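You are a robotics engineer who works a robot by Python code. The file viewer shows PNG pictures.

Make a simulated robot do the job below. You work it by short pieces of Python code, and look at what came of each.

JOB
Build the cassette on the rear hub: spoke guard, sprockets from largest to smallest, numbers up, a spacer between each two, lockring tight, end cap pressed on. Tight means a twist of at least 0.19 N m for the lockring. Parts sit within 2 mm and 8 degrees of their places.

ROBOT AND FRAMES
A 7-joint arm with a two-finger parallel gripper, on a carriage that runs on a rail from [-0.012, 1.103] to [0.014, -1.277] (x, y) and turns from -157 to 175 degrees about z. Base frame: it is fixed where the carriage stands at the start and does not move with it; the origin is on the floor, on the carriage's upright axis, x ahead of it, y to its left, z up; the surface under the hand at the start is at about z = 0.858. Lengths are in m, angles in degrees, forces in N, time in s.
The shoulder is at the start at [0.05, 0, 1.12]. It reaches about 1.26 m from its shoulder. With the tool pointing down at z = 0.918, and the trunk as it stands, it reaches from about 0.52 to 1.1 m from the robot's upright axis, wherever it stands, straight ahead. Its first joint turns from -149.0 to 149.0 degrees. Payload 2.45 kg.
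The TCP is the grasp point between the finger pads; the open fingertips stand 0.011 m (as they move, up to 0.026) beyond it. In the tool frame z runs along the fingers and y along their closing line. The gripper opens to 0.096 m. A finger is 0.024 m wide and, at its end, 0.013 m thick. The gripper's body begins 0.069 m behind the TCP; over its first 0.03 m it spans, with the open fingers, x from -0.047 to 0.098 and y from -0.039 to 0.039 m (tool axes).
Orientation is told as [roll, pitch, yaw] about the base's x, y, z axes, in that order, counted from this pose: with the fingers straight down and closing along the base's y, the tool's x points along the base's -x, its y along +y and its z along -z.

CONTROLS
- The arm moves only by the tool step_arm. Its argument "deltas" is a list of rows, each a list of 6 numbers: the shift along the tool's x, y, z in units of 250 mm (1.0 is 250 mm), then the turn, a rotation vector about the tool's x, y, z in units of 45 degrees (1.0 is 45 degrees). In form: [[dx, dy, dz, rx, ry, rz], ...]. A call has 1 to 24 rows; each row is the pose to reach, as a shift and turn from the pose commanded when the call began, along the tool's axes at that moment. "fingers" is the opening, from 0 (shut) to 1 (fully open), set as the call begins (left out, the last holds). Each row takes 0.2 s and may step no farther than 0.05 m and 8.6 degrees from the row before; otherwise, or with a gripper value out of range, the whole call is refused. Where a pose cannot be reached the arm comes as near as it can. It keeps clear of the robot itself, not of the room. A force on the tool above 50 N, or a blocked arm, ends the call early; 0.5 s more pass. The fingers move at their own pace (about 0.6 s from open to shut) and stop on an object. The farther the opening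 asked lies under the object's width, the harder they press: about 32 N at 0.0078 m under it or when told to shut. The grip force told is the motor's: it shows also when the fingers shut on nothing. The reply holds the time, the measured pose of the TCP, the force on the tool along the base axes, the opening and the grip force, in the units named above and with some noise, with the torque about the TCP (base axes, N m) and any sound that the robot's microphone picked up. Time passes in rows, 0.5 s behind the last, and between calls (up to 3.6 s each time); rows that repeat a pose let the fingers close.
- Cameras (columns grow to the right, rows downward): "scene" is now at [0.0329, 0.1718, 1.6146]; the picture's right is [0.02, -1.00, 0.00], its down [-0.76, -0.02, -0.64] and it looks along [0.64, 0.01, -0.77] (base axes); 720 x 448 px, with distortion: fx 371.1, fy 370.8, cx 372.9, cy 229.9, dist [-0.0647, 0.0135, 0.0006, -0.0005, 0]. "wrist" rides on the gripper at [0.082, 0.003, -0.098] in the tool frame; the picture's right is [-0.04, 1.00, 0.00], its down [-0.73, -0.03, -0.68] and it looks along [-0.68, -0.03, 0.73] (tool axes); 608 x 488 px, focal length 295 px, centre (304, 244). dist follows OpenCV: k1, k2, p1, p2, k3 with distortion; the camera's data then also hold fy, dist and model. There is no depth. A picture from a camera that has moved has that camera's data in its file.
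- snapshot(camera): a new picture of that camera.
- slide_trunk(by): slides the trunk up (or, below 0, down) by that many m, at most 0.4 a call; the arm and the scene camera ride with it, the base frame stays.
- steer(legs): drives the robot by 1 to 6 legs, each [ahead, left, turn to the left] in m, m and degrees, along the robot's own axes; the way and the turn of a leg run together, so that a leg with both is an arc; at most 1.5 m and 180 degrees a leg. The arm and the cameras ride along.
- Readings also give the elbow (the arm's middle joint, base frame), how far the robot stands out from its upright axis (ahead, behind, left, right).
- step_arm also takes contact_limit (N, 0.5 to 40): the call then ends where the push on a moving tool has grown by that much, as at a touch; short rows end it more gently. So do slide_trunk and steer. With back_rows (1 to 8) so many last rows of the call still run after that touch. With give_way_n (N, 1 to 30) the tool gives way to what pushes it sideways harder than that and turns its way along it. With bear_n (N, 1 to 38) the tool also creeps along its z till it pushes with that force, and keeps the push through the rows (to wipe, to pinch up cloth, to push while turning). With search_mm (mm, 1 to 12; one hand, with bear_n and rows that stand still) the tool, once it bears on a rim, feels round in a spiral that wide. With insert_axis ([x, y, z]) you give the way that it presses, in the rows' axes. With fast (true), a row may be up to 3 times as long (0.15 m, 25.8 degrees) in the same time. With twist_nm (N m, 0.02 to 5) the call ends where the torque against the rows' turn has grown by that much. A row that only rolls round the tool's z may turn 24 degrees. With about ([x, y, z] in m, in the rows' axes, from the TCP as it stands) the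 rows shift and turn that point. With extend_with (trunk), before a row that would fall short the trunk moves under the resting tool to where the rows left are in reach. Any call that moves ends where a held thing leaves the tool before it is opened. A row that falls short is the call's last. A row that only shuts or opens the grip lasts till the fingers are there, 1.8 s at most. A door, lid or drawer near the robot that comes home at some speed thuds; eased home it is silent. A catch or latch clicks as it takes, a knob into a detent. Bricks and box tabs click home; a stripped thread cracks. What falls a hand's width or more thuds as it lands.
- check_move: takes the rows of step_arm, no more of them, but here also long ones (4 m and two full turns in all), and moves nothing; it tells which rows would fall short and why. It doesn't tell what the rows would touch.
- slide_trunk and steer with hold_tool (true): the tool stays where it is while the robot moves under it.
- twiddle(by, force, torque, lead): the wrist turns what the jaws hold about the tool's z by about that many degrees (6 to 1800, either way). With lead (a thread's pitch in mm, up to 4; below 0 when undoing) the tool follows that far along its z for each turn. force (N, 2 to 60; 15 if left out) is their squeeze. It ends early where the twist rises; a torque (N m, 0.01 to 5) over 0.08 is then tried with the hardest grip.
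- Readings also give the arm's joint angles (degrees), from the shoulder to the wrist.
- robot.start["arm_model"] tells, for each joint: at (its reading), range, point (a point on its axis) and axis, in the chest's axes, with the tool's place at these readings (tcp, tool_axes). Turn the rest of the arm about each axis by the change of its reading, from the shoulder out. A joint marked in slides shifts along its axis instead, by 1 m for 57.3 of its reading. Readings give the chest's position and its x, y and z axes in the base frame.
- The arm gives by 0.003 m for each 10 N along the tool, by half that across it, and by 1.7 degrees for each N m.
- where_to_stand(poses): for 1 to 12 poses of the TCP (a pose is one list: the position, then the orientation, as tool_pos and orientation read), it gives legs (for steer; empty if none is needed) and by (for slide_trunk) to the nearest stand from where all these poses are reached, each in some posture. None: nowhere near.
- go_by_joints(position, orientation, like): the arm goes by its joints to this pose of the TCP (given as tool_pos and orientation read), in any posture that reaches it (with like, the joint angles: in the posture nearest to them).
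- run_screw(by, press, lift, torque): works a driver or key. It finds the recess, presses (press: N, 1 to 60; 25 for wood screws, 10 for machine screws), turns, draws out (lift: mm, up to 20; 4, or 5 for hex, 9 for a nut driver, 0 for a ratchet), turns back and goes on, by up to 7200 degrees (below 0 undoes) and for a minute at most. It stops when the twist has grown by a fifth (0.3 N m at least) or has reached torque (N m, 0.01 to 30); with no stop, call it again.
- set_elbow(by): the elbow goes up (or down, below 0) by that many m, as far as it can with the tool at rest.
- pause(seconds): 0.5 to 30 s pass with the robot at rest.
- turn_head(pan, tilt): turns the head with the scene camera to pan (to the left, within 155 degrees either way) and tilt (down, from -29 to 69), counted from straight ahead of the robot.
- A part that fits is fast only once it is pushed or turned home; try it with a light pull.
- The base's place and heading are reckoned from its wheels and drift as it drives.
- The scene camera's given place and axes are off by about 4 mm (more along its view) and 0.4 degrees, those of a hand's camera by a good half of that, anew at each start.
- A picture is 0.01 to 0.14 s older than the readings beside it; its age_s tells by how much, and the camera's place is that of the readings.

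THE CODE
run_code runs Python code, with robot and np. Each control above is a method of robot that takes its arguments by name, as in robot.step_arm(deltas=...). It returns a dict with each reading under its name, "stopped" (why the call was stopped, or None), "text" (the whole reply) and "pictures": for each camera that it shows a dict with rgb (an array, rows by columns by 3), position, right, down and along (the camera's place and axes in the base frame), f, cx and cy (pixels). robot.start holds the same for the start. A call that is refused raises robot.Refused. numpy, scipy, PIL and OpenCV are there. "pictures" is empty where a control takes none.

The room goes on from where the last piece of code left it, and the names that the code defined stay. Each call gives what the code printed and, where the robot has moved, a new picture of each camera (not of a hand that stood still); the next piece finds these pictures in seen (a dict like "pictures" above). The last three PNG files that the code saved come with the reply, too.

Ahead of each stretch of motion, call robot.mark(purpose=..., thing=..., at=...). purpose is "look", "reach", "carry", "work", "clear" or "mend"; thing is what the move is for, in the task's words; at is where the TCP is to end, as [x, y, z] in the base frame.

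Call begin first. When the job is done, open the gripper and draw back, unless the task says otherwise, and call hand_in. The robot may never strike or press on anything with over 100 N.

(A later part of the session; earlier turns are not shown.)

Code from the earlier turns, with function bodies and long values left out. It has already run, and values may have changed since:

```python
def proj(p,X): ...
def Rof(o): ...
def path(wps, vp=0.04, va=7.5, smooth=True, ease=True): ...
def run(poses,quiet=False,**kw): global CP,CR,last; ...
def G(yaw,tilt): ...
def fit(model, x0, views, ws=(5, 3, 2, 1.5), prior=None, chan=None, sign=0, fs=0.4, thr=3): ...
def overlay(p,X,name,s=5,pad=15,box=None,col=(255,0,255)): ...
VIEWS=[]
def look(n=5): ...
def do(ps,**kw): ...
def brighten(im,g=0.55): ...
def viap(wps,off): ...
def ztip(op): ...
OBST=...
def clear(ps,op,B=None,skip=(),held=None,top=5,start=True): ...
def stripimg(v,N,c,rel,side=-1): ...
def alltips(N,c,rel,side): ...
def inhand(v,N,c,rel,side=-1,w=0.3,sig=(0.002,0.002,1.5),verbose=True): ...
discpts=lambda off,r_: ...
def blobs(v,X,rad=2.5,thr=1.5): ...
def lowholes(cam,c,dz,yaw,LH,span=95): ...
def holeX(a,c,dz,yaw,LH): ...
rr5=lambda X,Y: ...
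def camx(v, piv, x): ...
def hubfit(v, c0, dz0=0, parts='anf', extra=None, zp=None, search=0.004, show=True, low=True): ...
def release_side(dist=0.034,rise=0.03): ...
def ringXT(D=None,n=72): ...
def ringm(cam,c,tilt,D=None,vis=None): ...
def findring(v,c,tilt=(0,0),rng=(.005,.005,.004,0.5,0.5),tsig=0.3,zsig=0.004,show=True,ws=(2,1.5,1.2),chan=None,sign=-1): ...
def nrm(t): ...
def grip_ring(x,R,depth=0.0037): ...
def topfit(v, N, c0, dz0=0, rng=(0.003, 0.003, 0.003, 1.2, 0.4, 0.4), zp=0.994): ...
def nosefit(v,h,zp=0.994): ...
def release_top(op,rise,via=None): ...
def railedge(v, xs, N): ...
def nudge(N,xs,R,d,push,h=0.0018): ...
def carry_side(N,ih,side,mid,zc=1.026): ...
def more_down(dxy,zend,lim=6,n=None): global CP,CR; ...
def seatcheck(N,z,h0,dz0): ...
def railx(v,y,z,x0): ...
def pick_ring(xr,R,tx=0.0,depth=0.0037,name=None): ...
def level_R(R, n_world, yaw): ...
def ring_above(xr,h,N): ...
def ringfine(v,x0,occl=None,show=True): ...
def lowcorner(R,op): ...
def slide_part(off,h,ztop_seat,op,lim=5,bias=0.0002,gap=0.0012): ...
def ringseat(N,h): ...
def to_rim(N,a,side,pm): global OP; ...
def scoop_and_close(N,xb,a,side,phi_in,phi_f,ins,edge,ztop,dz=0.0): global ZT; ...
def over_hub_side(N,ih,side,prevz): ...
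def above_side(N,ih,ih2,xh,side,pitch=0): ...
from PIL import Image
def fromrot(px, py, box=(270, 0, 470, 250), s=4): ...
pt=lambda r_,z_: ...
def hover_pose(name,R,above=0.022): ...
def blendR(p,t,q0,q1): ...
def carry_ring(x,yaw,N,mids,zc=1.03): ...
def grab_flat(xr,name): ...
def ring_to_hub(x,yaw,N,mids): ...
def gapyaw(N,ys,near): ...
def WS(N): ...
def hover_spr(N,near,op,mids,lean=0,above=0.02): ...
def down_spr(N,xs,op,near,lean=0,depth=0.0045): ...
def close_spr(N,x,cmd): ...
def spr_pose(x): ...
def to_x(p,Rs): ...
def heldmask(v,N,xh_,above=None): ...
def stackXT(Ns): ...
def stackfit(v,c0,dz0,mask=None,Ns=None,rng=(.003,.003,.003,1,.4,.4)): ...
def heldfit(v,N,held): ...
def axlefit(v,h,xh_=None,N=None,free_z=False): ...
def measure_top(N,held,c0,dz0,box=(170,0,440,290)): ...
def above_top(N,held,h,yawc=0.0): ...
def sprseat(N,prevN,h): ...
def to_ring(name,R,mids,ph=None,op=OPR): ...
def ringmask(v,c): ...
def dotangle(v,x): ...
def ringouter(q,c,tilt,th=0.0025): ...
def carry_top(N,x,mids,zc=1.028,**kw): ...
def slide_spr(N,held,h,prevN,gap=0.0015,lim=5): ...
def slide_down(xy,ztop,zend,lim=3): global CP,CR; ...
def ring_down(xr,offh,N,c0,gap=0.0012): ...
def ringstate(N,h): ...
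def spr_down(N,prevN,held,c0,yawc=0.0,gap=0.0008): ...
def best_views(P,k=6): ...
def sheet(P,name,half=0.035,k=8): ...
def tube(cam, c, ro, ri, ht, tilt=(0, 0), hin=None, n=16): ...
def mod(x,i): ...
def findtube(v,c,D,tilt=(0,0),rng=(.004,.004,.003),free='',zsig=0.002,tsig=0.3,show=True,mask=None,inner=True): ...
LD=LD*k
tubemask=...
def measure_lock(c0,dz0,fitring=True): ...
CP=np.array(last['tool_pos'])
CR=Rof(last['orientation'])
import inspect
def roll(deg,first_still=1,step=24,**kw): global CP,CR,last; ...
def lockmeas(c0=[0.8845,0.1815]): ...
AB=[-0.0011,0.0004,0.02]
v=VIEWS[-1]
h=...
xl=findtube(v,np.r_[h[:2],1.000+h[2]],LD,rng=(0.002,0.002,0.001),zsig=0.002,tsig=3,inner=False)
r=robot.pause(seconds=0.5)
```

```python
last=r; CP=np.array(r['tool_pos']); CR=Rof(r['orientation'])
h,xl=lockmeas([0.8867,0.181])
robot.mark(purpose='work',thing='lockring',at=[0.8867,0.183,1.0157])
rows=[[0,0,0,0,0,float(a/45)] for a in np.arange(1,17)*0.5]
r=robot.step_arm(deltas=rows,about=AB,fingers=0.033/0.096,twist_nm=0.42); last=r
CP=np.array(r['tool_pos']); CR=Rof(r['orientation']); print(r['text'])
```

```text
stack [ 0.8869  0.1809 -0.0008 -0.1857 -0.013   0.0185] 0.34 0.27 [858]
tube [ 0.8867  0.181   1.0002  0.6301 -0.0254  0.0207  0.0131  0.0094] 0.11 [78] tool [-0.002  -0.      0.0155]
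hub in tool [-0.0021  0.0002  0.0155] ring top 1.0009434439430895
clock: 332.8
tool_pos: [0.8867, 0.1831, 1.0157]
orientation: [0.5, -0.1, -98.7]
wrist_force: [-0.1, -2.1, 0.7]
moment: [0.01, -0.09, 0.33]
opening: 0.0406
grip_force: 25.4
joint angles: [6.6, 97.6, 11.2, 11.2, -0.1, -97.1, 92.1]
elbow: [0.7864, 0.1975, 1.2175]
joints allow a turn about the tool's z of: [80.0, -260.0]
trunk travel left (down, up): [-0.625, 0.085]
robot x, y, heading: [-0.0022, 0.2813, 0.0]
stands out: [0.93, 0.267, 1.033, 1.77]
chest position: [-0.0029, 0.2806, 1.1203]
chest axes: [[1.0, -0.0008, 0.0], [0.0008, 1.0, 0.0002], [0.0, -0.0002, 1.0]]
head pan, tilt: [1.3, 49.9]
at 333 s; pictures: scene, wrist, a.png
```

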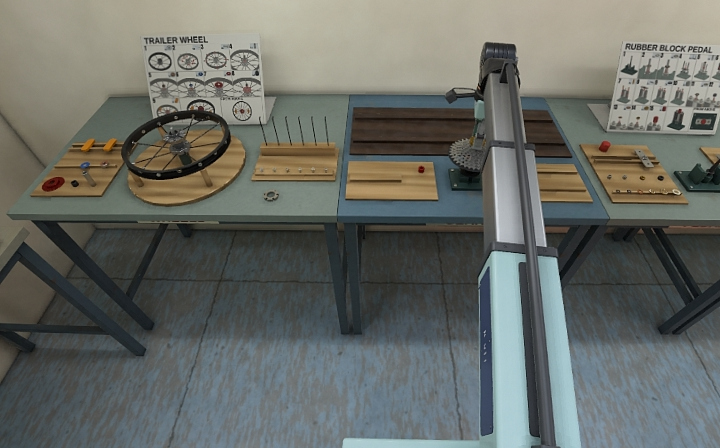

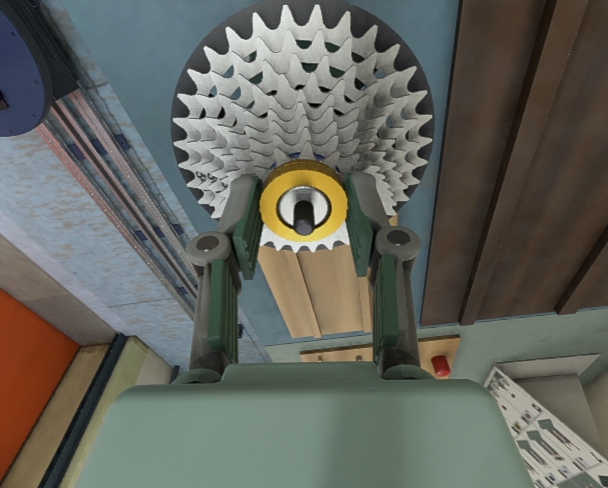

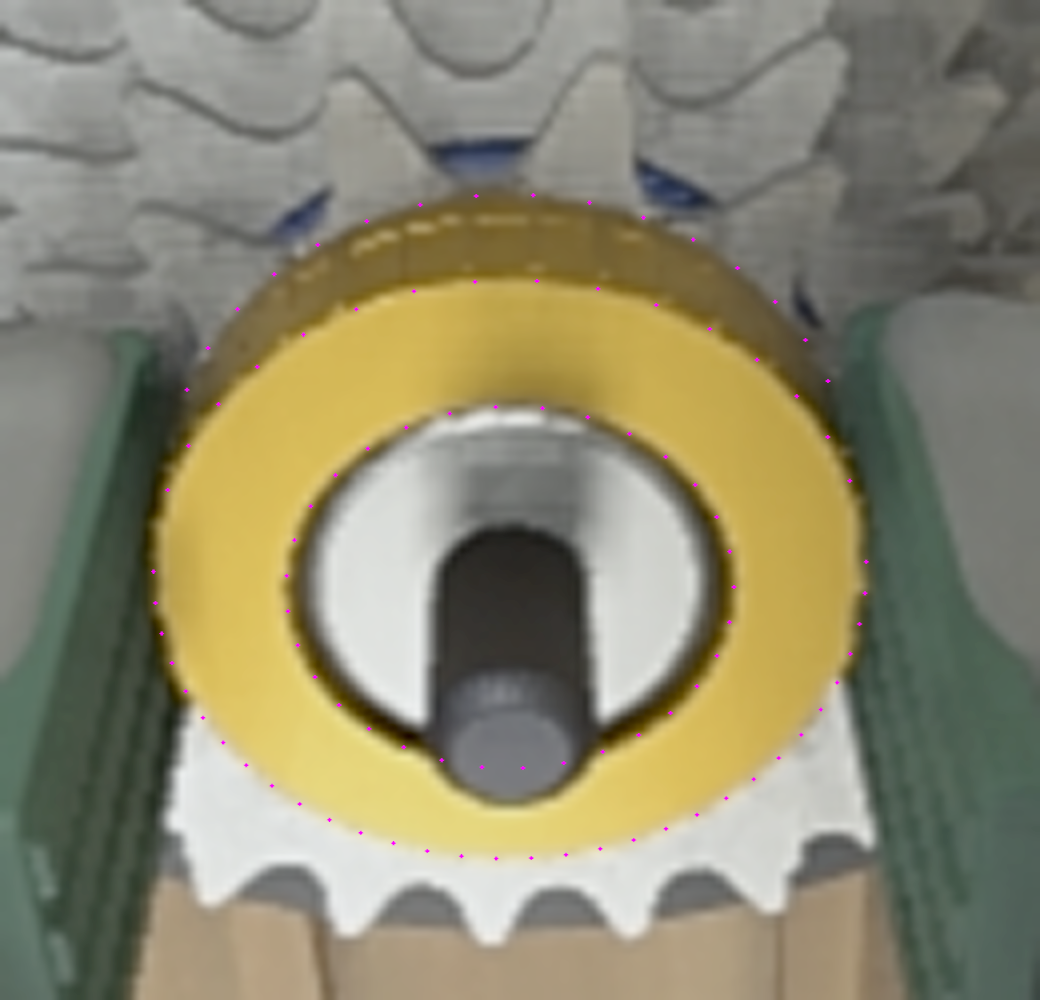

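```python
ims=[];CV=[]
for i in range(len(VIEWS)-12,len(VIEWS)):
    v=VIEWS[i]; uv=proj(v,np.array([[0.916,0.323,0.868]]))[0]
    ok=15<uv[0]<590 and 8<uv[1]<360
    print(i,v['CP'],uv,ok)
    if ok: CV.append(i)
CD=[0.0091,0.0051,0.0127,0.0127]
for i in CV:
    v=VIEWS[i]; x=findtube(v,[0.916,0.323,0.8705],CD,rng=(.005,.005,.001),zsig=0.0005,inner=False)
    uv=proj(v,x[None,:3])[0]; u0,v0=int(uv[0])-22,max(0,int(uv[1])-24)
    ims.append(overlay(v,v['_tube'],None,8,box=(u0,v0,u0+44,v0+44)))
Image.fromarray(np.hstack(ims[-5:])).save('a.png')
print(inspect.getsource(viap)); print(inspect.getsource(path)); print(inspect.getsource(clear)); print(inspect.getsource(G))
```

```text
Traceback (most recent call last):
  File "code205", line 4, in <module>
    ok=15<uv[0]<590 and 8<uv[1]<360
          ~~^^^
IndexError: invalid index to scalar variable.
at 333 s; pictures: none, as the robot has not moved
```

```python
ims=[];CV=[]
P1=lambda v,p: np.array(proj(v,np.array([p],float))).reshape(2)
for i in range(len(VIEWS)-12,len(VIEWS)):
    v=VIEWS[i]; uv=P1(v,[0.916,0.323,0.868])
    ok=15<uv[0]<590 and 8<uv[1]<360
    print(i,v['CP'],uv,ok)
    if ok: CV.append(i)
CD=[0.0091,0.0051,0.0127,0.0127]
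for i in CV:
    v=VIEWS[i]; x=findtube(v,[0.916,0.323,0.8705],CD,rng=(.005,.005,.001),zsig=0.0005,inner=False)
    uv=P1(v,x[:3]); u0,v0=int(uv[0])-22,max(0,int(uv[1])-24)
    ims.append(overlay(v,v['_tube'],None,8,box=(u0,v0,u0+44,v0+44)))
Image.fromarray(np.hstack(ims[-5:])).save('a.png')
```

```text
131 [0.8405 0.333  0.9115] [357.9176 261.3787] True
132 [0.839  0.3354 0.8856] [361.4454 294.0332] True
133 [0.839  0.3354 0.8856] [361.4454 294.0332] True
134 [0.8845 0.179  1.0541] [374.8569 205.6202] True
135 [0.8838 0.1797 1.0291] [378.052  218.8502] True
136 [0.8834 0.1802 1.0225] [378.6022 222.5895] True
137 [0.8866 0.1824 1.0221] [107.4297   2.993 ] False
138 [0.8871 0.1815 1.0202] [161.7672 171.8513] True
139 [0.8874 0.1823 1.0203] [106.2213  14.5618] True
140 [0.8852 0.1822 1.0185] [103.9897  10.6966] True
141 [0.8867 0.183  1.0157] [ 337.2216 -209.7104] False
142 [0.8867 0.183  1.0157] [ 345.0647 -207.7986] False
tube [ 0.9151  0.3226  0.8714 -0.0237  0.2122  0.0091  0.0051  0.0127] 0.13 [85] tool [0.1425 0.0057 0.1441]
tube [ 0.9148  0.3227  0.8715 -0.1637 -0.1729  0.0091  0.0051  0.0127] 0.17 [96] tool [0.1425 0.0055 0.144 ]
tube [ 0.9157  0.3223  0.8713 -0.0031 -0.1314  0.0091  0.0051  0.0127] 0.17 [46] tool [0.1422 0.0064 0.1442]
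tube [0.9178 0.3234 0.8705 0.     0.     0.0091 0.0051 0.0127] 0.0 [0] tool [0.1436 0.0083 0.145 ]
tube [0.9178 0.3234 0.8705 0.     0.     0.0091 0.0051 0.0127] 0.0 [0] tool [0.1436 0.0083 0.145 ]
tube [0.9178 0.3234 0.8705 0.     0.     0.0091 0.0051 0.0127] 0.0 [0] tool [0.1436 0.0083 0.145 ]
tube [ 0.9171  0.3206  0.8743 -1.5352 -0.0821  0.0091  0.0051  0.0127] 0.1 [96] tool [0.1407 0.008  0.1413]
tube [ 0.9193  0.3205  0.8752 -1.837  -0.0934  0.0091  0.0053  0.0127] 0.08 [67] tool [0.141  0.0102 0.1404]
tube [ 0.9173  0.3206  0.8759 -1.6391 -0.0717  0.0091  0.0053  0.0127] 0.08 [67] tool [0.1408 0.0082 0.1396]
at 333 s; pictures: a.png
```

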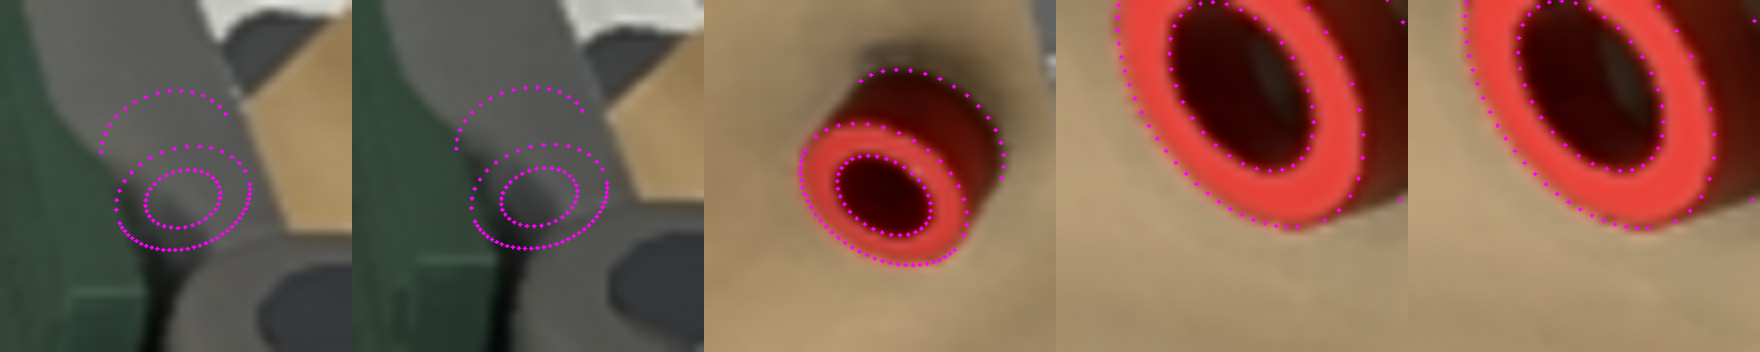

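```python
OBST['lock']=(np.array([0.8865,0.1815]),0.0207,0.991,1.0005)
capxy=np.array([0.916,0.322])
print(ztip(0.018),ztip(0.034),ztip(0.051))
for yaw in (-98,-90,-60,-30,0):
    R=G(yaw,0); 
    pc=np.r_[capxy,0.8893]-R@np.array([-0.001,-0.0003,0])
    wps=[(CP+[0,0,0.034],CR),(np.r_[pc[0]-0.002,pc[1]-0.01,1.045],R),(pc+[0,0,0.08],R),(pc+[0,0,0.022],R)]
    ps=path(wps,0.04,7.5)
    print(yaw,len(ps),clear(ps[2:]+[(pc,R)],0.051,skip=('cap',),start=False,top=4))
```

```text
0.025761745091414615 0.025454691799682544 0.023749776118904248
-98 9 [(('finger', 'boards'), np.float64(8.1), 7), (('finger', 'table'), np.float64(13.6), 7), (('body', 'guard'), np.float64(22.8), 7), (('body', 's34'), np.float64(23.9), 7)]
-90 9 [(('finger', 'boards'), np.float64(8.1), 7), (('finger', 'table'), np.float64(13.6), 7), (('body', 'guard'), np.float64(20.2), 7), (('body', 's34'), np.float64(21.2), 7)]
-60 11 [(('finger', 'boards'), np.float64(8.1), 9), (('body', 's34'), np.float64(9.9), 9), (('body', 'guard'), np.float64(10.2), 9), (('finger', 'table'), np.float64(13.6), 9)]
-30 15 [(('finger', 'boards'), np.float64(8.1), 13), (('finger', 'table'), np.float64(13.6), 13), (('finger', 'axle'), np.float64(19.8), 0), (('knuckle', 'guard'), np.float64(21.7), 11.3)]
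0 19 [(('finger', 'boards'), np.float64(8.1), 17), (('finger', 'table'), np.float64(13.6), 17), (('finger', 'axle'), np.float64(17.7), 1.3), (('knuckle', 'guard'), np.float64(20.9), 15.3)]
at 333 s; pictures: none, as the robot has not moved
```

```python
RC=G(-98,0)
pc=np.r_[capxy,0.8893]-RC@np.array([-0.001,-0.0003,0])
robot.mark(purpose='clear',thing='lockring',at=list(map(float,CP+[0,0,0.034])))
wps=[(CP+[0,0,0.034],RC),(np.r_[pc[0]-0.002,pc[1]-0.006,1.045],RC),(pc+[0,0,0.08],RC),(pc+[0,0,0.024],RC)]
ps=[(CP.copy(),CR.copy())]+path(wps,0.034,7.5)
print(clear(ps,0.052,skip=('cap',),start=False,top=4)); print(np.array([p for p,R in ps]))
robot.mark(purpose='reach',thing='end cap',at=list(map(float,pc)))
r=do(ps,fingers=0.052/0.096)
v=look(); x=findtube(v,np.r_[capxy,0.8713],CD,rng=(.005,.005,.001),zsig=0.0005,inner=True)
uv=P1(v,x[:3]); u0,v0=int(uv[0])-45,max(0,int(uv[1])-50)
Image.fromarray(overlay(v,v['_tube'],None,10,box=(u0,v0,u0+90,v0+90))).save('a.png')
```

```text
[(('finger', 's12'), np.float64(2.3), 0), (('finger', 'lock'), np.float64(5.2), 0), (('finger', 's14'), np.float64(6.1), 0), (('finger', 'hub'), np.float64(8.7), 0)]
[[0.8867 0.1831 1.0157]
 [0.8867 0.1831 1.0325]
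 [0.8902 0.2    1.0483]
 [0.8969 0.2321 1.048 ]
 [0.9037 0.265  1.0468]
 [0.9105 0.2978 1.0455]
 [0.9146 0.317  1.0296]
 [0.9157 0.3207 0.9973]
 [0.9163 0.3226 0.9637]
 [0.9164 0.3229 0.9301]
 [0.9164 0.3229 0.9133]]
{'stopped': None, 'clock': 335.8, 'tool_pos': [0.9174, 0.3244, 0.9143], 'orientation': [-0.3, 0.1, -98.5], 'wrist_force': [0.2, 0.0, 0.6], 'moment': [0.02, -0.01, -0.01], 'opening': 0.0518, 'grip_force': 0.0, 'joint angles': [-2.9, 90.7, 11.8, 11.8, 0.2, -91.0, 101.3], 'robot x, y, heading': [-0.0022, 0.2814, 0.0], 'chest position': [-0.0029, 0.2808, 1.1203]}
{"joints allow a turn about the tool's z of": [70.0, -270.0]}
  meas-cmd mm [0.9637 1.4515 1.    ] deg [ 0.142   0.2825 -0.4997]
tube [ 0.9179  0.3225  0.8722 -0.1345 -0.693   0.0091  0.0052  0.0127] 0.13 [104] tool [-0.0002  0.0015  0.0411]
at 336 s; pictures: scene, wrist, a.png
```

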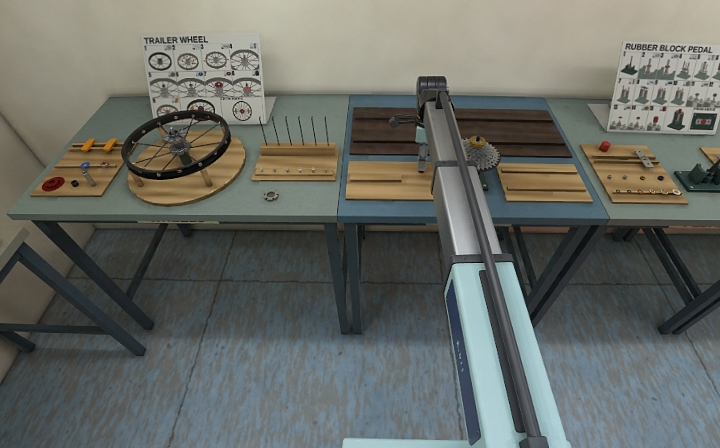

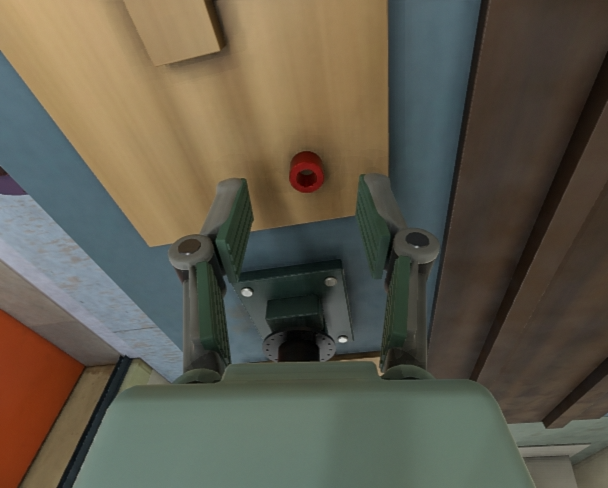

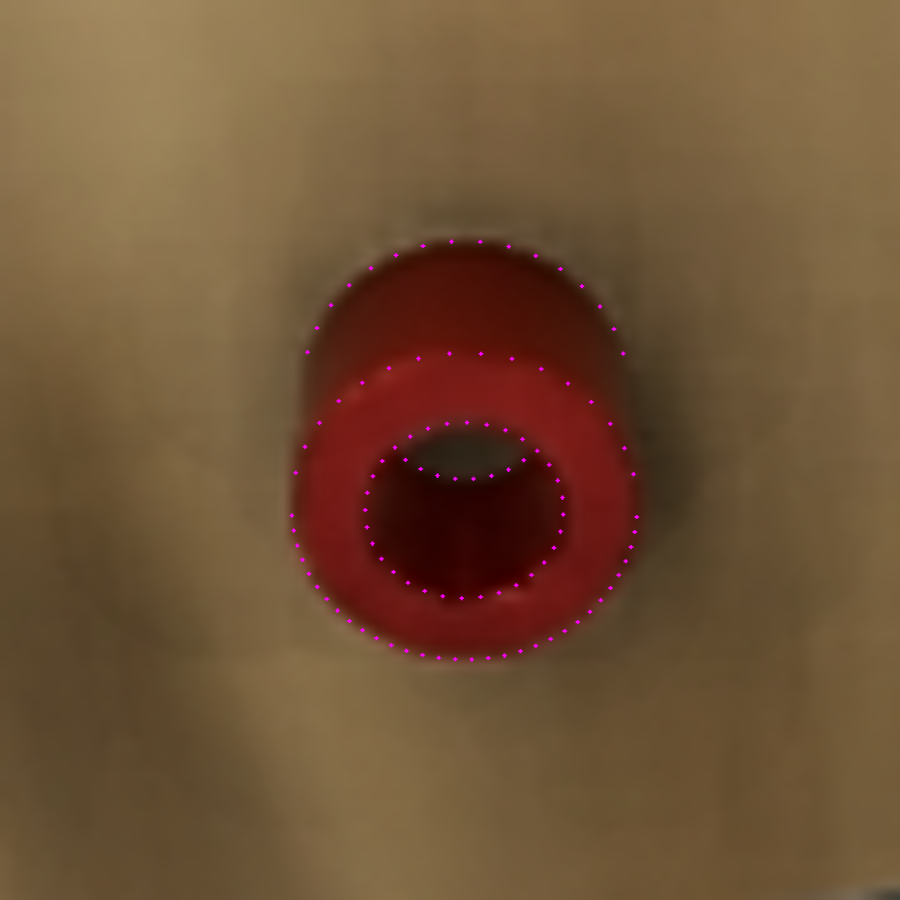

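```python
pc=np.r_[x[0],x[1]-0.0005,0.8893]-RC@np.array([-0.001,-0.0001,0])
robot.mark(purpose='reach',thing='end cap',at=list(map(float,pc)))
r=run(path([(pc,RC)],0.014),fingers=0.030/0.096)
r=run([(pc,RC)],fingers=0.010/0.096)
v=look(); x=findtube(v,np.r_[x[:2],0.8713],CD,rng=(.003,.003,.002),zsig=0.002,tsig=3,inner=True)
uv=P1(v,x[:3]); u0,v0=int(uv[0])-45,max(0,int(uv[1])-50)
Image.fromarray(brighten(overlay(v,v['_tube'],None,10,box=(u0,v0,u0+90,v0+90)),0.7)).save('a.png')
```

```text
{'stopped': None, 'clock': 337.0, 'tool_pos': [0.9164, 0.3236, 0.8897], 'orientation': [-0.3, 0.1, -98.5], 'wrist_force': [-0.6, -0.8, 0.2], 'moment': [-0.03, 0.02, 0.0], 'opening': 0.0296, 'grip_force': 0.0, 'joint angles': [-2.8, 89.1, 11.8, 11.8, 0.2, -89.4, 101.2], 'robot x, y, heading': [-0.0022, 0.2814, 0.0], 'chest position': [-0.0028, 0.2809, 1.1203]}
{"joints allow a turn about the tool's z of": [70.0, -270.0]}
  meas-cmd mm [-1.7254  0.5813  0.4   ] deg [ 0.142   0.2825 -0.4997]
{'stopped': None, 'clock': 337.5, 'tool_pos': [0.9164, 0.3236, 0.8895], 'orientation': [-0.3, 0.1, -98.5], 'wrist_force': [-0.3, 0.3, 0.3], 'moment': [0.0, -0.01, 0.04], 'opening': 0.0182, 'grip_force': 26.2, 'joint angles': [-2.8, 89.1, 11.8, 11.8, 0.2, -89.4, 101.2], 'robot x, y, heading': [-0.0022, 0.2814, 0.0], 'chest position': [-0.0028, 0.2809, 1.1203]}
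{'mean force': [-0.13, 0.1, -0.14], "joints allow a turn about the tool's z of": [70.0, -270.0]}
  meas-cmd mm [-1.7254  0.5813  0.2   ] deg [ 0.142   0.2825 -0.4997]
tube [ 0.9181  0.3232  0.8723  2.7025 -0.0971  0.0091  0.0055  0.0127] 0.15 [79] tool [ 0.0001 -0.0001  0.017 ]
at 338 s; pictures: scene, wrist, a.png
```

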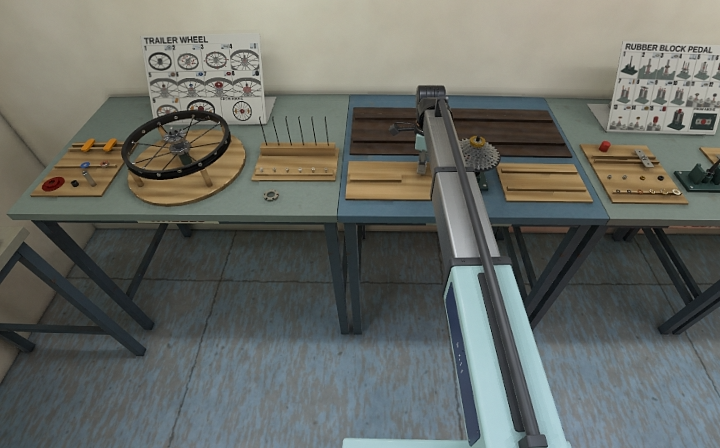

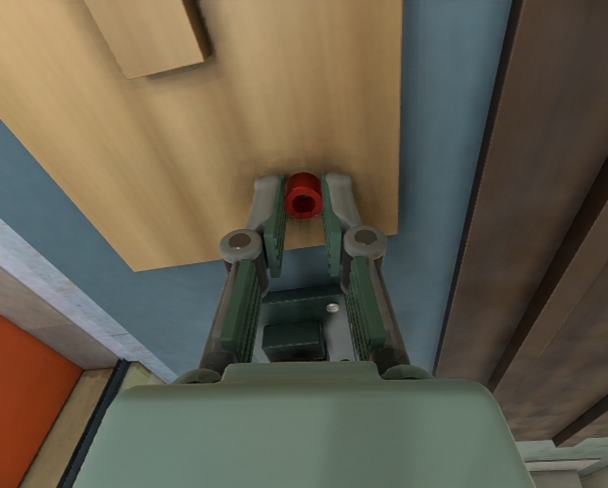

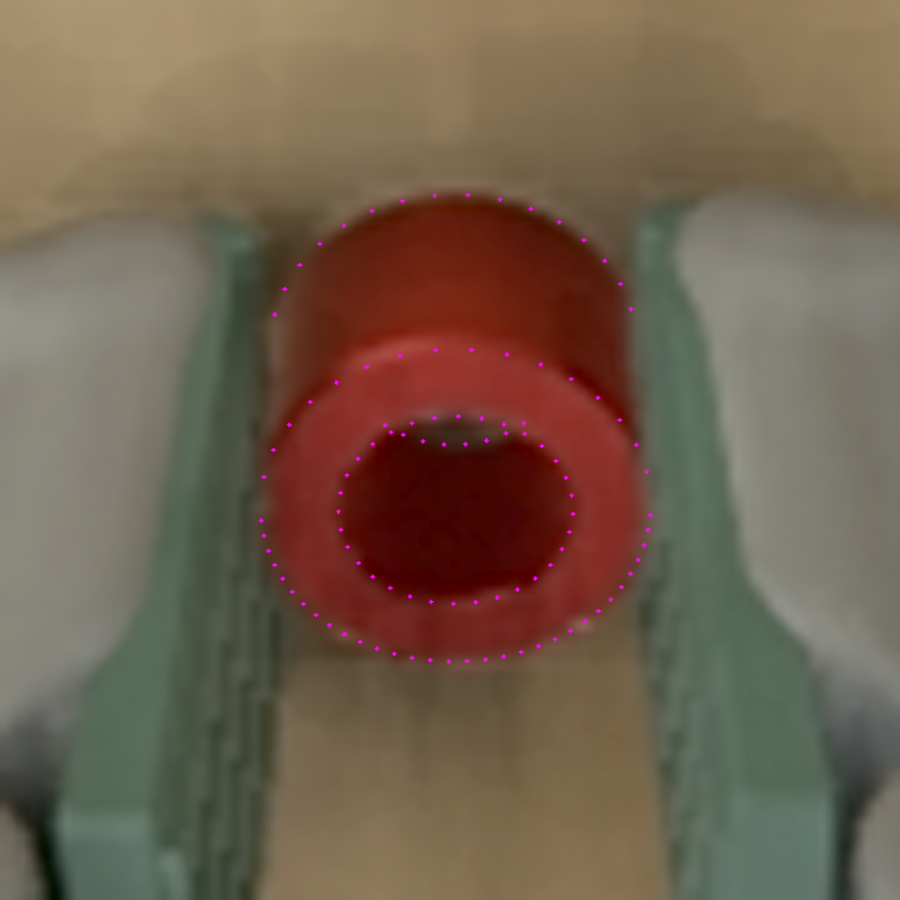

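```python
CD=[0.0093,0.0053,0.013,0.013]
x=findtube(VIEWS[-1],np.r_[x[:2],0.870],CD,rng=(.003,.003,.001),zsig=0.001,tsig=0.5,inner=True)
offC=CR.T@(x[:3]-CP); print(offC)
offC=np.array([-0.0014,-0.0001,0.0192])
OBST.pop('cap',None)
hub=np.array([0.8862,0.1812])
ph=np.r_[hub,1.015+0.013+0.006]-RC@offC
wps=[(np.r_[CP[:2],0.985],RC),(np.r_[CP[0]-0.006,CP[1]-0.03,1.06],RC),(ph+[0.004,0.02,0.01],RC),(ph,RC)]
ps=path(wps,0.036,7.5)
print(np.array([p for p,R in ps])); print(clear(ps,0.018,held=np.array([[-0.0014+0.0093*np.cos(a),0.0093*np.sin(a),0.0323] for a in np.linspace(0,6.28,12)]),start=False))
robot.mark(purpose='carry',thing='end cap',at=list(map(float,np.r_[hub,1.013]-RC@offC)))
r=do(ps)
def measure_cap(c0,dz0=-0.0007):
    v=look(); xc=findtube(v,CP+CR@offC,CD,rng=(.001,.001,.0005),zsig=0.0005,tsig=1.5,inner=False)
    h=stackfit(v,c0,dz0,tubemask(v,xc[:3],CD)|tubemask(v,np.r_[c0,1.0],LD))
    xl=findtube(v,np.r_[h[:2],1.0007+h[2]],LD,rng=(.001,.001,.0005),zsig=0.002,tsig=1,inner=False,mask=tubemask(v,xc[:3],CD))
    T=v['_tube']; findtube(v,xc[:3],CD,rng=None,zsig=0.0005,tsig=1.5,inner=False,show=False)
    print('hub-cap mm',(h[:2]-xc[:2])*1000,'cap top in stack frame',xc[2]-h[2],'ring top',xl[2]-h[2])
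    Image.fromarray(brighten(overlay(v,np.vstack([T,v['_tube']]),None,10,box=(255,130,355,230)),0.8)).save('a.png'); return h,xc,xl
h,xc,xl=measure_cap(hub)
```

```text
tube [ 0.9178  0.3215  0.8698  2.546  -0.0319  0.0093  0.0056  0.013 ] 0.15 [79] tool [-0.0016 -0.0001  0.0195]
[-0.0016 -0.0001  0.0195]
[[0.9181 0.323  0.9055]
 [0.9181 0.323  0.938 ]
 [0.918  0.3225 0.9704]
 [0.9167 0.3161 1.0016]
 [0.9144 0.3043 1.0318]
 [0.9108 0.2876 1.055 ]
 [0.9041 0.2595 1.0612]
 [0.8965 0.2279 1.0623]
 [0.8895 0.1971 1.0593]
 [0.8865 0.1826 1.0532]]
[(('held', 'axle'), np.float64(6.6), 9), (('finger', 'axle'), np.float64(13.1), 9), (('held', 'boards'), np.float64(15.7), 0), (('held', 'lock'), np.float64(20.4), 9), (('held', 'hub'), np.float64(20.9), 9)]
{'stopped': None, 'clock': 340.1, 'tool_pos': [0.886, 0.184, 1.0554], 'orientation': [-0.3, 0.1, -98.5], 'wrist_force': [-0.3, 0.3, -0.5], 'moment': [0.01, -0.01, -0.01], 'opening': 0.0182, 'grip_force': 26.4, 'joint angles': [6.6, 100.2, 11.4, 11.4, 0.1, -100.5, 91.9], 'robot x, y, heading': [-0.0022, 0.2814, 0.0], 'chest position': [-0.0029, 0.2809, 1.1203]}
{"joints allow a turn about the tool's z of": [80.0, -260.0]}
  meas-cmd mm [-0.4939  1.4275  2.2   ] deg [ 0.142   0.2825 -0.4997]
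tube [ 0.8862  0.1811  1.0338  2.1197 -0.4871  0.0093  0.0055  0.013 ] 0.18 [74] tool [-0.0015 -0.0001  0.0194]
stack [ 0.887   0.1787 -0.0025 -0.1898 -0.3293  0.5495] 0.39 0.28 [997]
tube [ 0.8868  0.1794  0.9995 -0.1554 -0.2779  0.0207  0.0129  0.0094] 0.25 [47] tool [-0.0031  0.0008  0.0537]
hub-cap mm [ 0.8234 -2.4307] cap top in stack frame 1.0363511424706262 ring top 1.0020483292660192
at 340 s; pictures: scene, wrist, a.png
```

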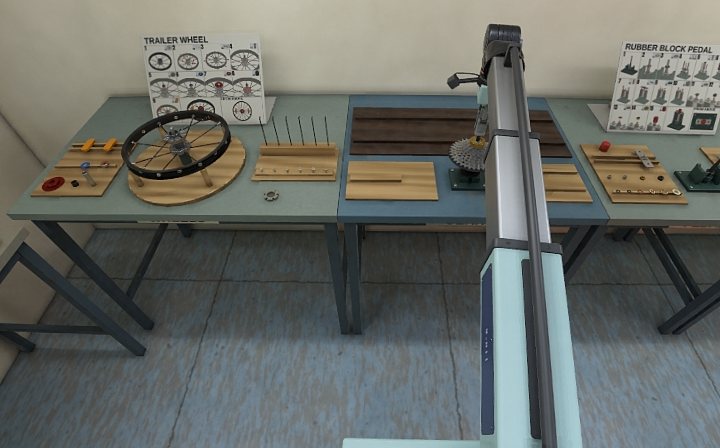

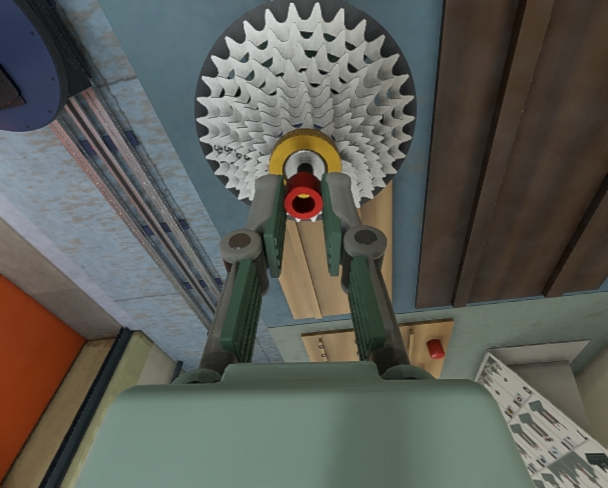

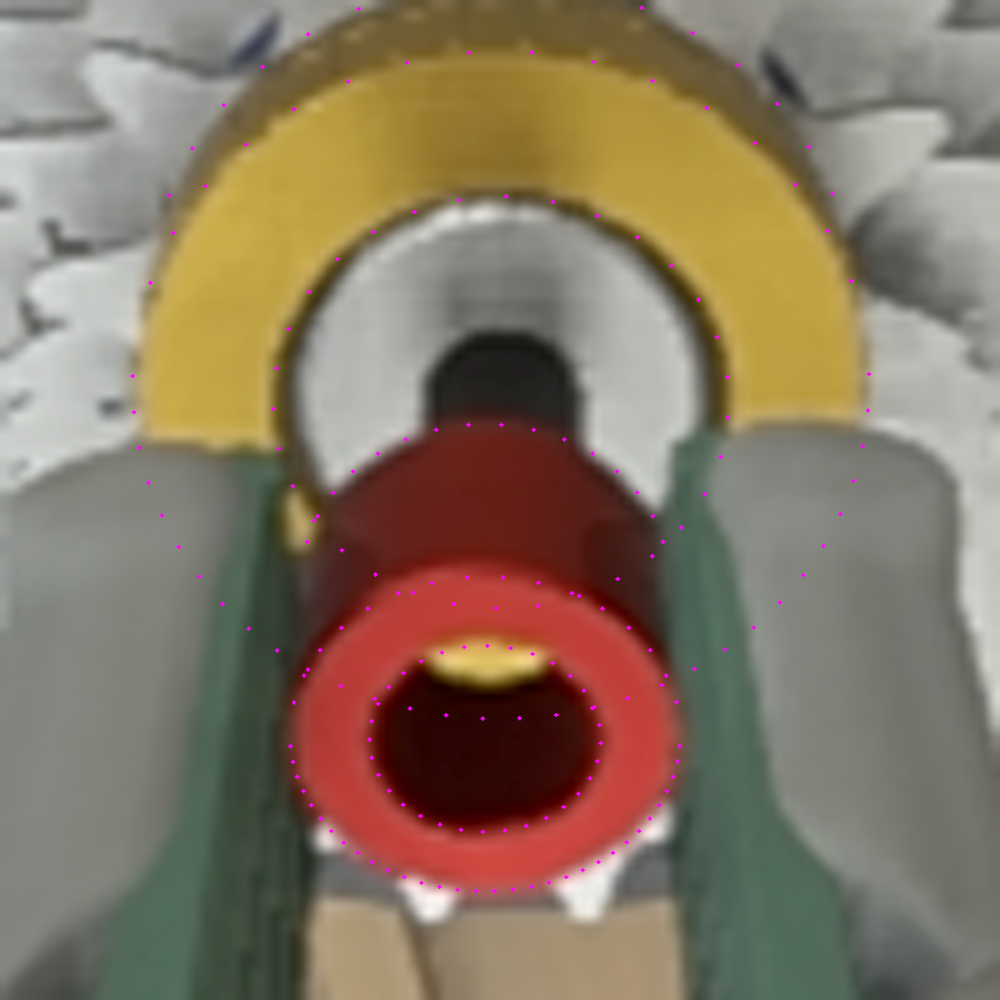

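```python
v=VIEWS[-1]; ims=[]
for kw in (dict(tsig=0.05,zsig=0.0003,inner=True),dict(tsig=0.05,zsig=0.002,inner=True,free='y')):
    x_=findtube(v,CP+CR@offC,CD,rng=None,**kw)
    ims.append(brighten(overlay(v,v['_tube'],None,14,box=(277,165,331,225)),0.7))
Image.fromarray(np.hstack(ims)).save('a.png')
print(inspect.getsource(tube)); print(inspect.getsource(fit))
```

```text
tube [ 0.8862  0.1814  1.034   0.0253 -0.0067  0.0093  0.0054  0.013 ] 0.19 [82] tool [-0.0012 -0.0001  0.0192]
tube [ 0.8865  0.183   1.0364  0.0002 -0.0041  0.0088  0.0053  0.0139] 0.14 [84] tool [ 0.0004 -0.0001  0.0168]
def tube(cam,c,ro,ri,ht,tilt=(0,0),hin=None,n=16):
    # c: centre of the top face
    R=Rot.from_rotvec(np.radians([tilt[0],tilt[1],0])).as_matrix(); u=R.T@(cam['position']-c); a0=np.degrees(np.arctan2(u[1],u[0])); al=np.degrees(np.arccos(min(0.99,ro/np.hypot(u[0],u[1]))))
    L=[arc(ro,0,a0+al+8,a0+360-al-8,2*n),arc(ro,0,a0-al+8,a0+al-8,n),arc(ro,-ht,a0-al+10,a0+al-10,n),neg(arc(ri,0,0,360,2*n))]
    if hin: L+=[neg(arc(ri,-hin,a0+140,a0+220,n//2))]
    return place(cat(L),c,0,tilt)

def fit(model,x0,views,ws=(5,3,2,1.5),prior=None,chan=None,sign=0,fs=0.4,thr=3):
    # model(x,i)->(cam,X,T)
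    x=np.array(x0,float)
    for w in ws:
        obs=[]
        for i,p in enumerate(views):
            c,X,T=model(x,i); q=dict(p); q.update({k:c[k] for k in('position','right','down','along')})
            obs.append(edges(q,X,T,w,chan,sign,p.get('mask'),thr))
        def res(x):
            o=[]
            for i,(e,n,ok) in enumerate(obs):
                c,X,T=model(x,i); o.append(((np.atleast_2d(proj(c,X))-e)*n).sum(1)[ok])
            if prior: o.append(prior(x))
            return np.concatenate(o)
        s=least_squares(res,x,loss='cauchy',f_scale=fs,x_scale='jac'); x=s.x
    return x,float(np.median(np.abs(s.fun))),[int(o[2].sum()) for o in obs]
at 340 s; pictures: a.png
```

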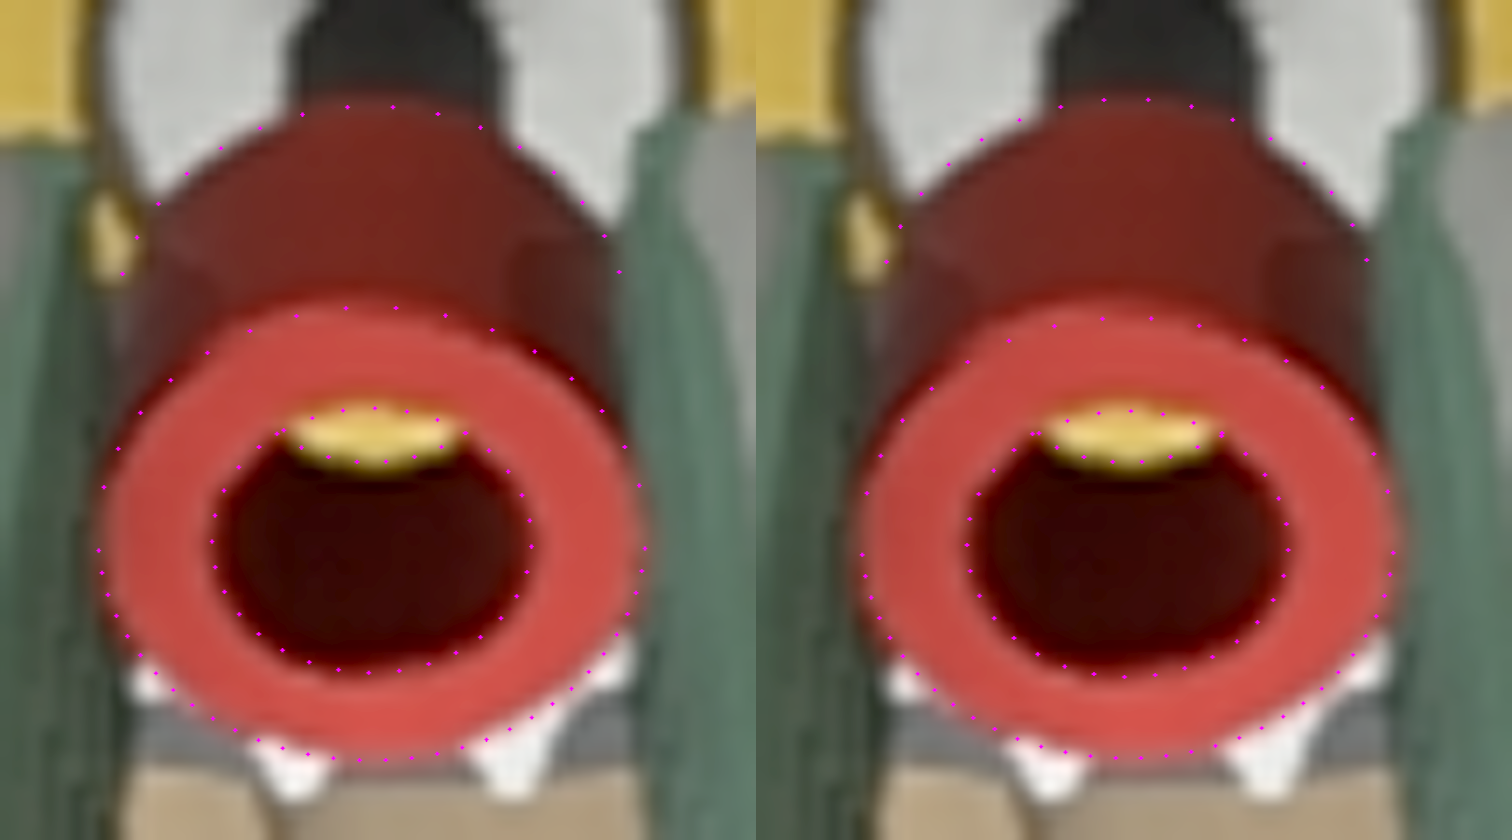

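```python
offC=np.array([-0.0012,-0.0001,0.0192])
r=run(path([(CP+[0.0007,-0.0025,-0.006],RC)],0.004),contact_limit=5)
def measure_cap(c0,dz0=-0.002):
    v=look(); xc=findtube(v,CP+CR@offC,CD,rng=None,zsig=0.0003,tsig=0.05,inner=False); T=v['_tube']
    h=stackfit(v,c0,dz0,tubemask(v,xc[:3],CD)|tubemask(v,np.r_[c0,1.0],LD))
    xl=findtube(v,np.r_[h[:2],1.0007+h[2]],LD,rng=(.001,.001,.0005),zsig=0.0005,tsig=0.3,inner=False,mask=tubemask(v,xc[:3],CD))
    print('hub-cap mm',(h[:2]-xc[:2])*1000,(xl[:2]-xc[:2])*1000,'cap top in stack frame',xc[2]-h[2],'ring top',xl[2]-h[2])
    Image.fromarray(brighten(overlay(v,np.vstack([T,v['_tube']]),None,10,box=(255,130,355,230)),0.8)).save('a.png'); return h,xc,xl
h,xc,xl=measure_cap([0.887,0.1787])
```

```text
{'stopped': None, 'clock': 341.1, 'tool_pos': [0.8848, 0.1808, 1.0498], 'orientation': [-0.3, 0.1, -98.5], 'wrist_force': [-0.1, 0.0, 1.5], 'moment': [-0.03, 0.03, -0.01], 'opening': 0.0182, 'grip_force': 25.4, 'joint angles': [6.8, 99.7, 11.4, 11.4, 0.2, -100.0, 91.6], 'robot x, y, heading': [-0.0022, 0.2814, 0.0], 'chest position': [-0.0028, 0.2809, 1.1203]}
{"joints allow a turn about the tool's z of": [80.0, -260.0]}
  meas-cmd mm [-2.3939  0.7275  2.6   ] deg [ 0.142   0.2825 -0.4997]
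tube [ 0.8869  0.1789  1.028   0.0223 -0.0036  0.0093  0.0054  0.013 ] 0.23 [74] tool [-0.0012 -0.0001  0.0192]
stack [ 0.8877  0.1801 -0.0023 -0.229  -0.3055  0.5596] 0.39 0.28 [1029]
tube [ 0.8875  0.1804  0.999  -0.3978 -0.0401  0.0207  0.0129  0.0094] 0.33 [48] tool [0.0003 0.0003 0.0482]
hub-cap mm [0.7313 1.1486] [0.6141 1.449 ] cap top in stack frame 1.0302863625628422 ring top 1.0013339030079758
at 341 s; pictures: scene, wrist, a.png
```

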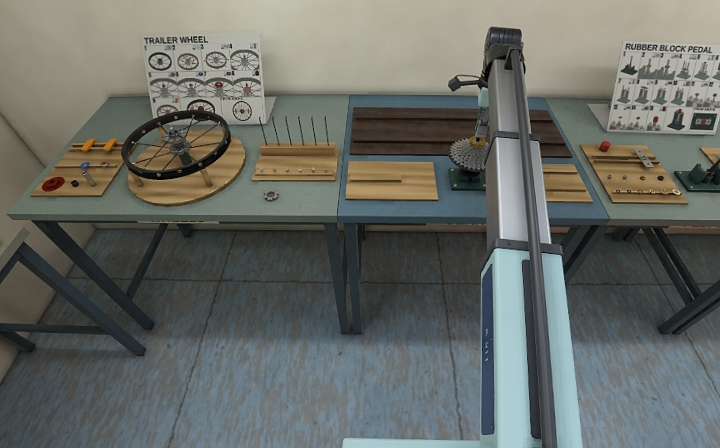

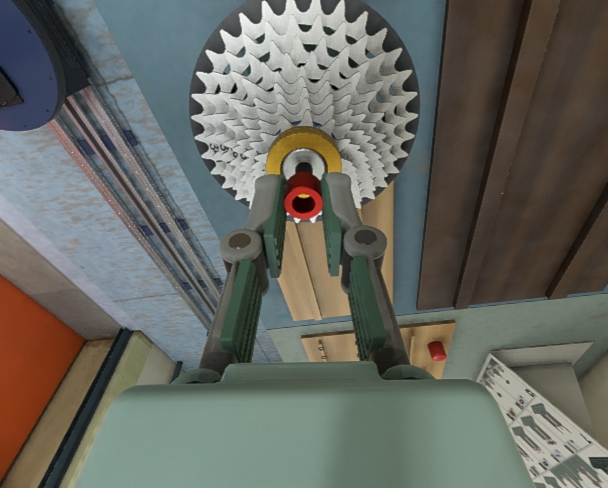

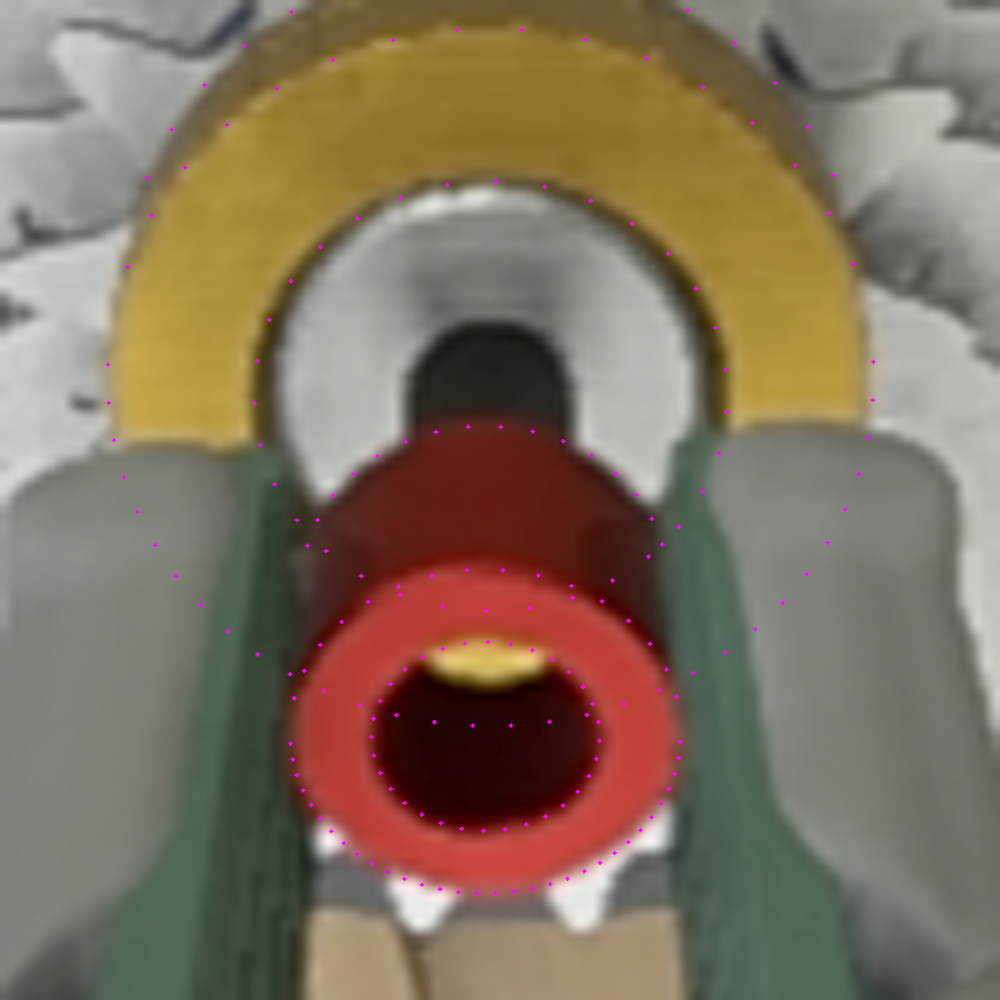

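```python
xy=CP[:2]+[0.0006,0.0011]; z0=CP[2]
ps=[(np.r_[xy,z0-0.0008],RC)]+[(np.r_[xy,z_],RC) for z_ in np.linspace(z0-0.0008,z0-0.0175,7)[1:]]
r=run(ps,contact_limit=6); print(r['text'].split('\n')[-1])
h,xc,xl=measure_cap([0.887,0.180],-0.001)
```

```text
{'stopped': "stopped in row 5: the force on the tool changed by as much as was asked; the commanded pose now lies on the row's line, as far along as the tool got", 'clock': 342.6, 'tool_pos': [0.8869, 0.1819, 1.0444], 'orientation': [-0.4, 0.1, -98.5], 'wrist_force': [-2.2, 1.2, -1.2], 'moment': [-0.01, 0.07, -0.01], 'opening': 0.0182, 'grip_force': 25.6, 'joint angles': [6.7, 99.5, 11.4, 11.5, 0.1, -99.9, 91.7], 'robot x, y, heading': [-0.0022, 0.2814, 0.0], 'chest position': [-0.003, 0.2809, 1.1202]}
{"joints allow a turn about the tool's z of": [80.0, -260.0], 'stopped in row 5': "the force on the tool changed by as much as was asked; the commanded pose now lies on the row's line, as far along as the tool got"}
  meas-cmd mm [-0.8939  0.7275 14.7   ] deg [ 0.1564  0.3815 -0.4996]
stopped in row 5: the force on the tool changed by as much as was asked; the commanded pose now lies on the row's line, as far along as the tool got
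tube [ 0.8865  0.1807  1.0252  0.0295 -0.0004  0.0093  0.0053  0.013 ] 0.26 [74] tool [-0.0013 -0.0001  0.0192]
stack [ 0.886   0.181  -0.0007 -0.0537 -0.0659  0.0556] 0.39 0.27 [1005]
tube [ 0.8859  0.1812  1.0003 -0.1916 -0.0837  0.0208  0.0129  0.0094] 0.23 [44] tool [-0.0009 -0.0006  0.0441]
hub-cap mm [-0.4666  0.3213] [-0.5605  0.5558] cap top in stack frame 1.025908282740311 ring top 1.0010412678297465
at 343 s; pictures: scene, wrist, a.png
```

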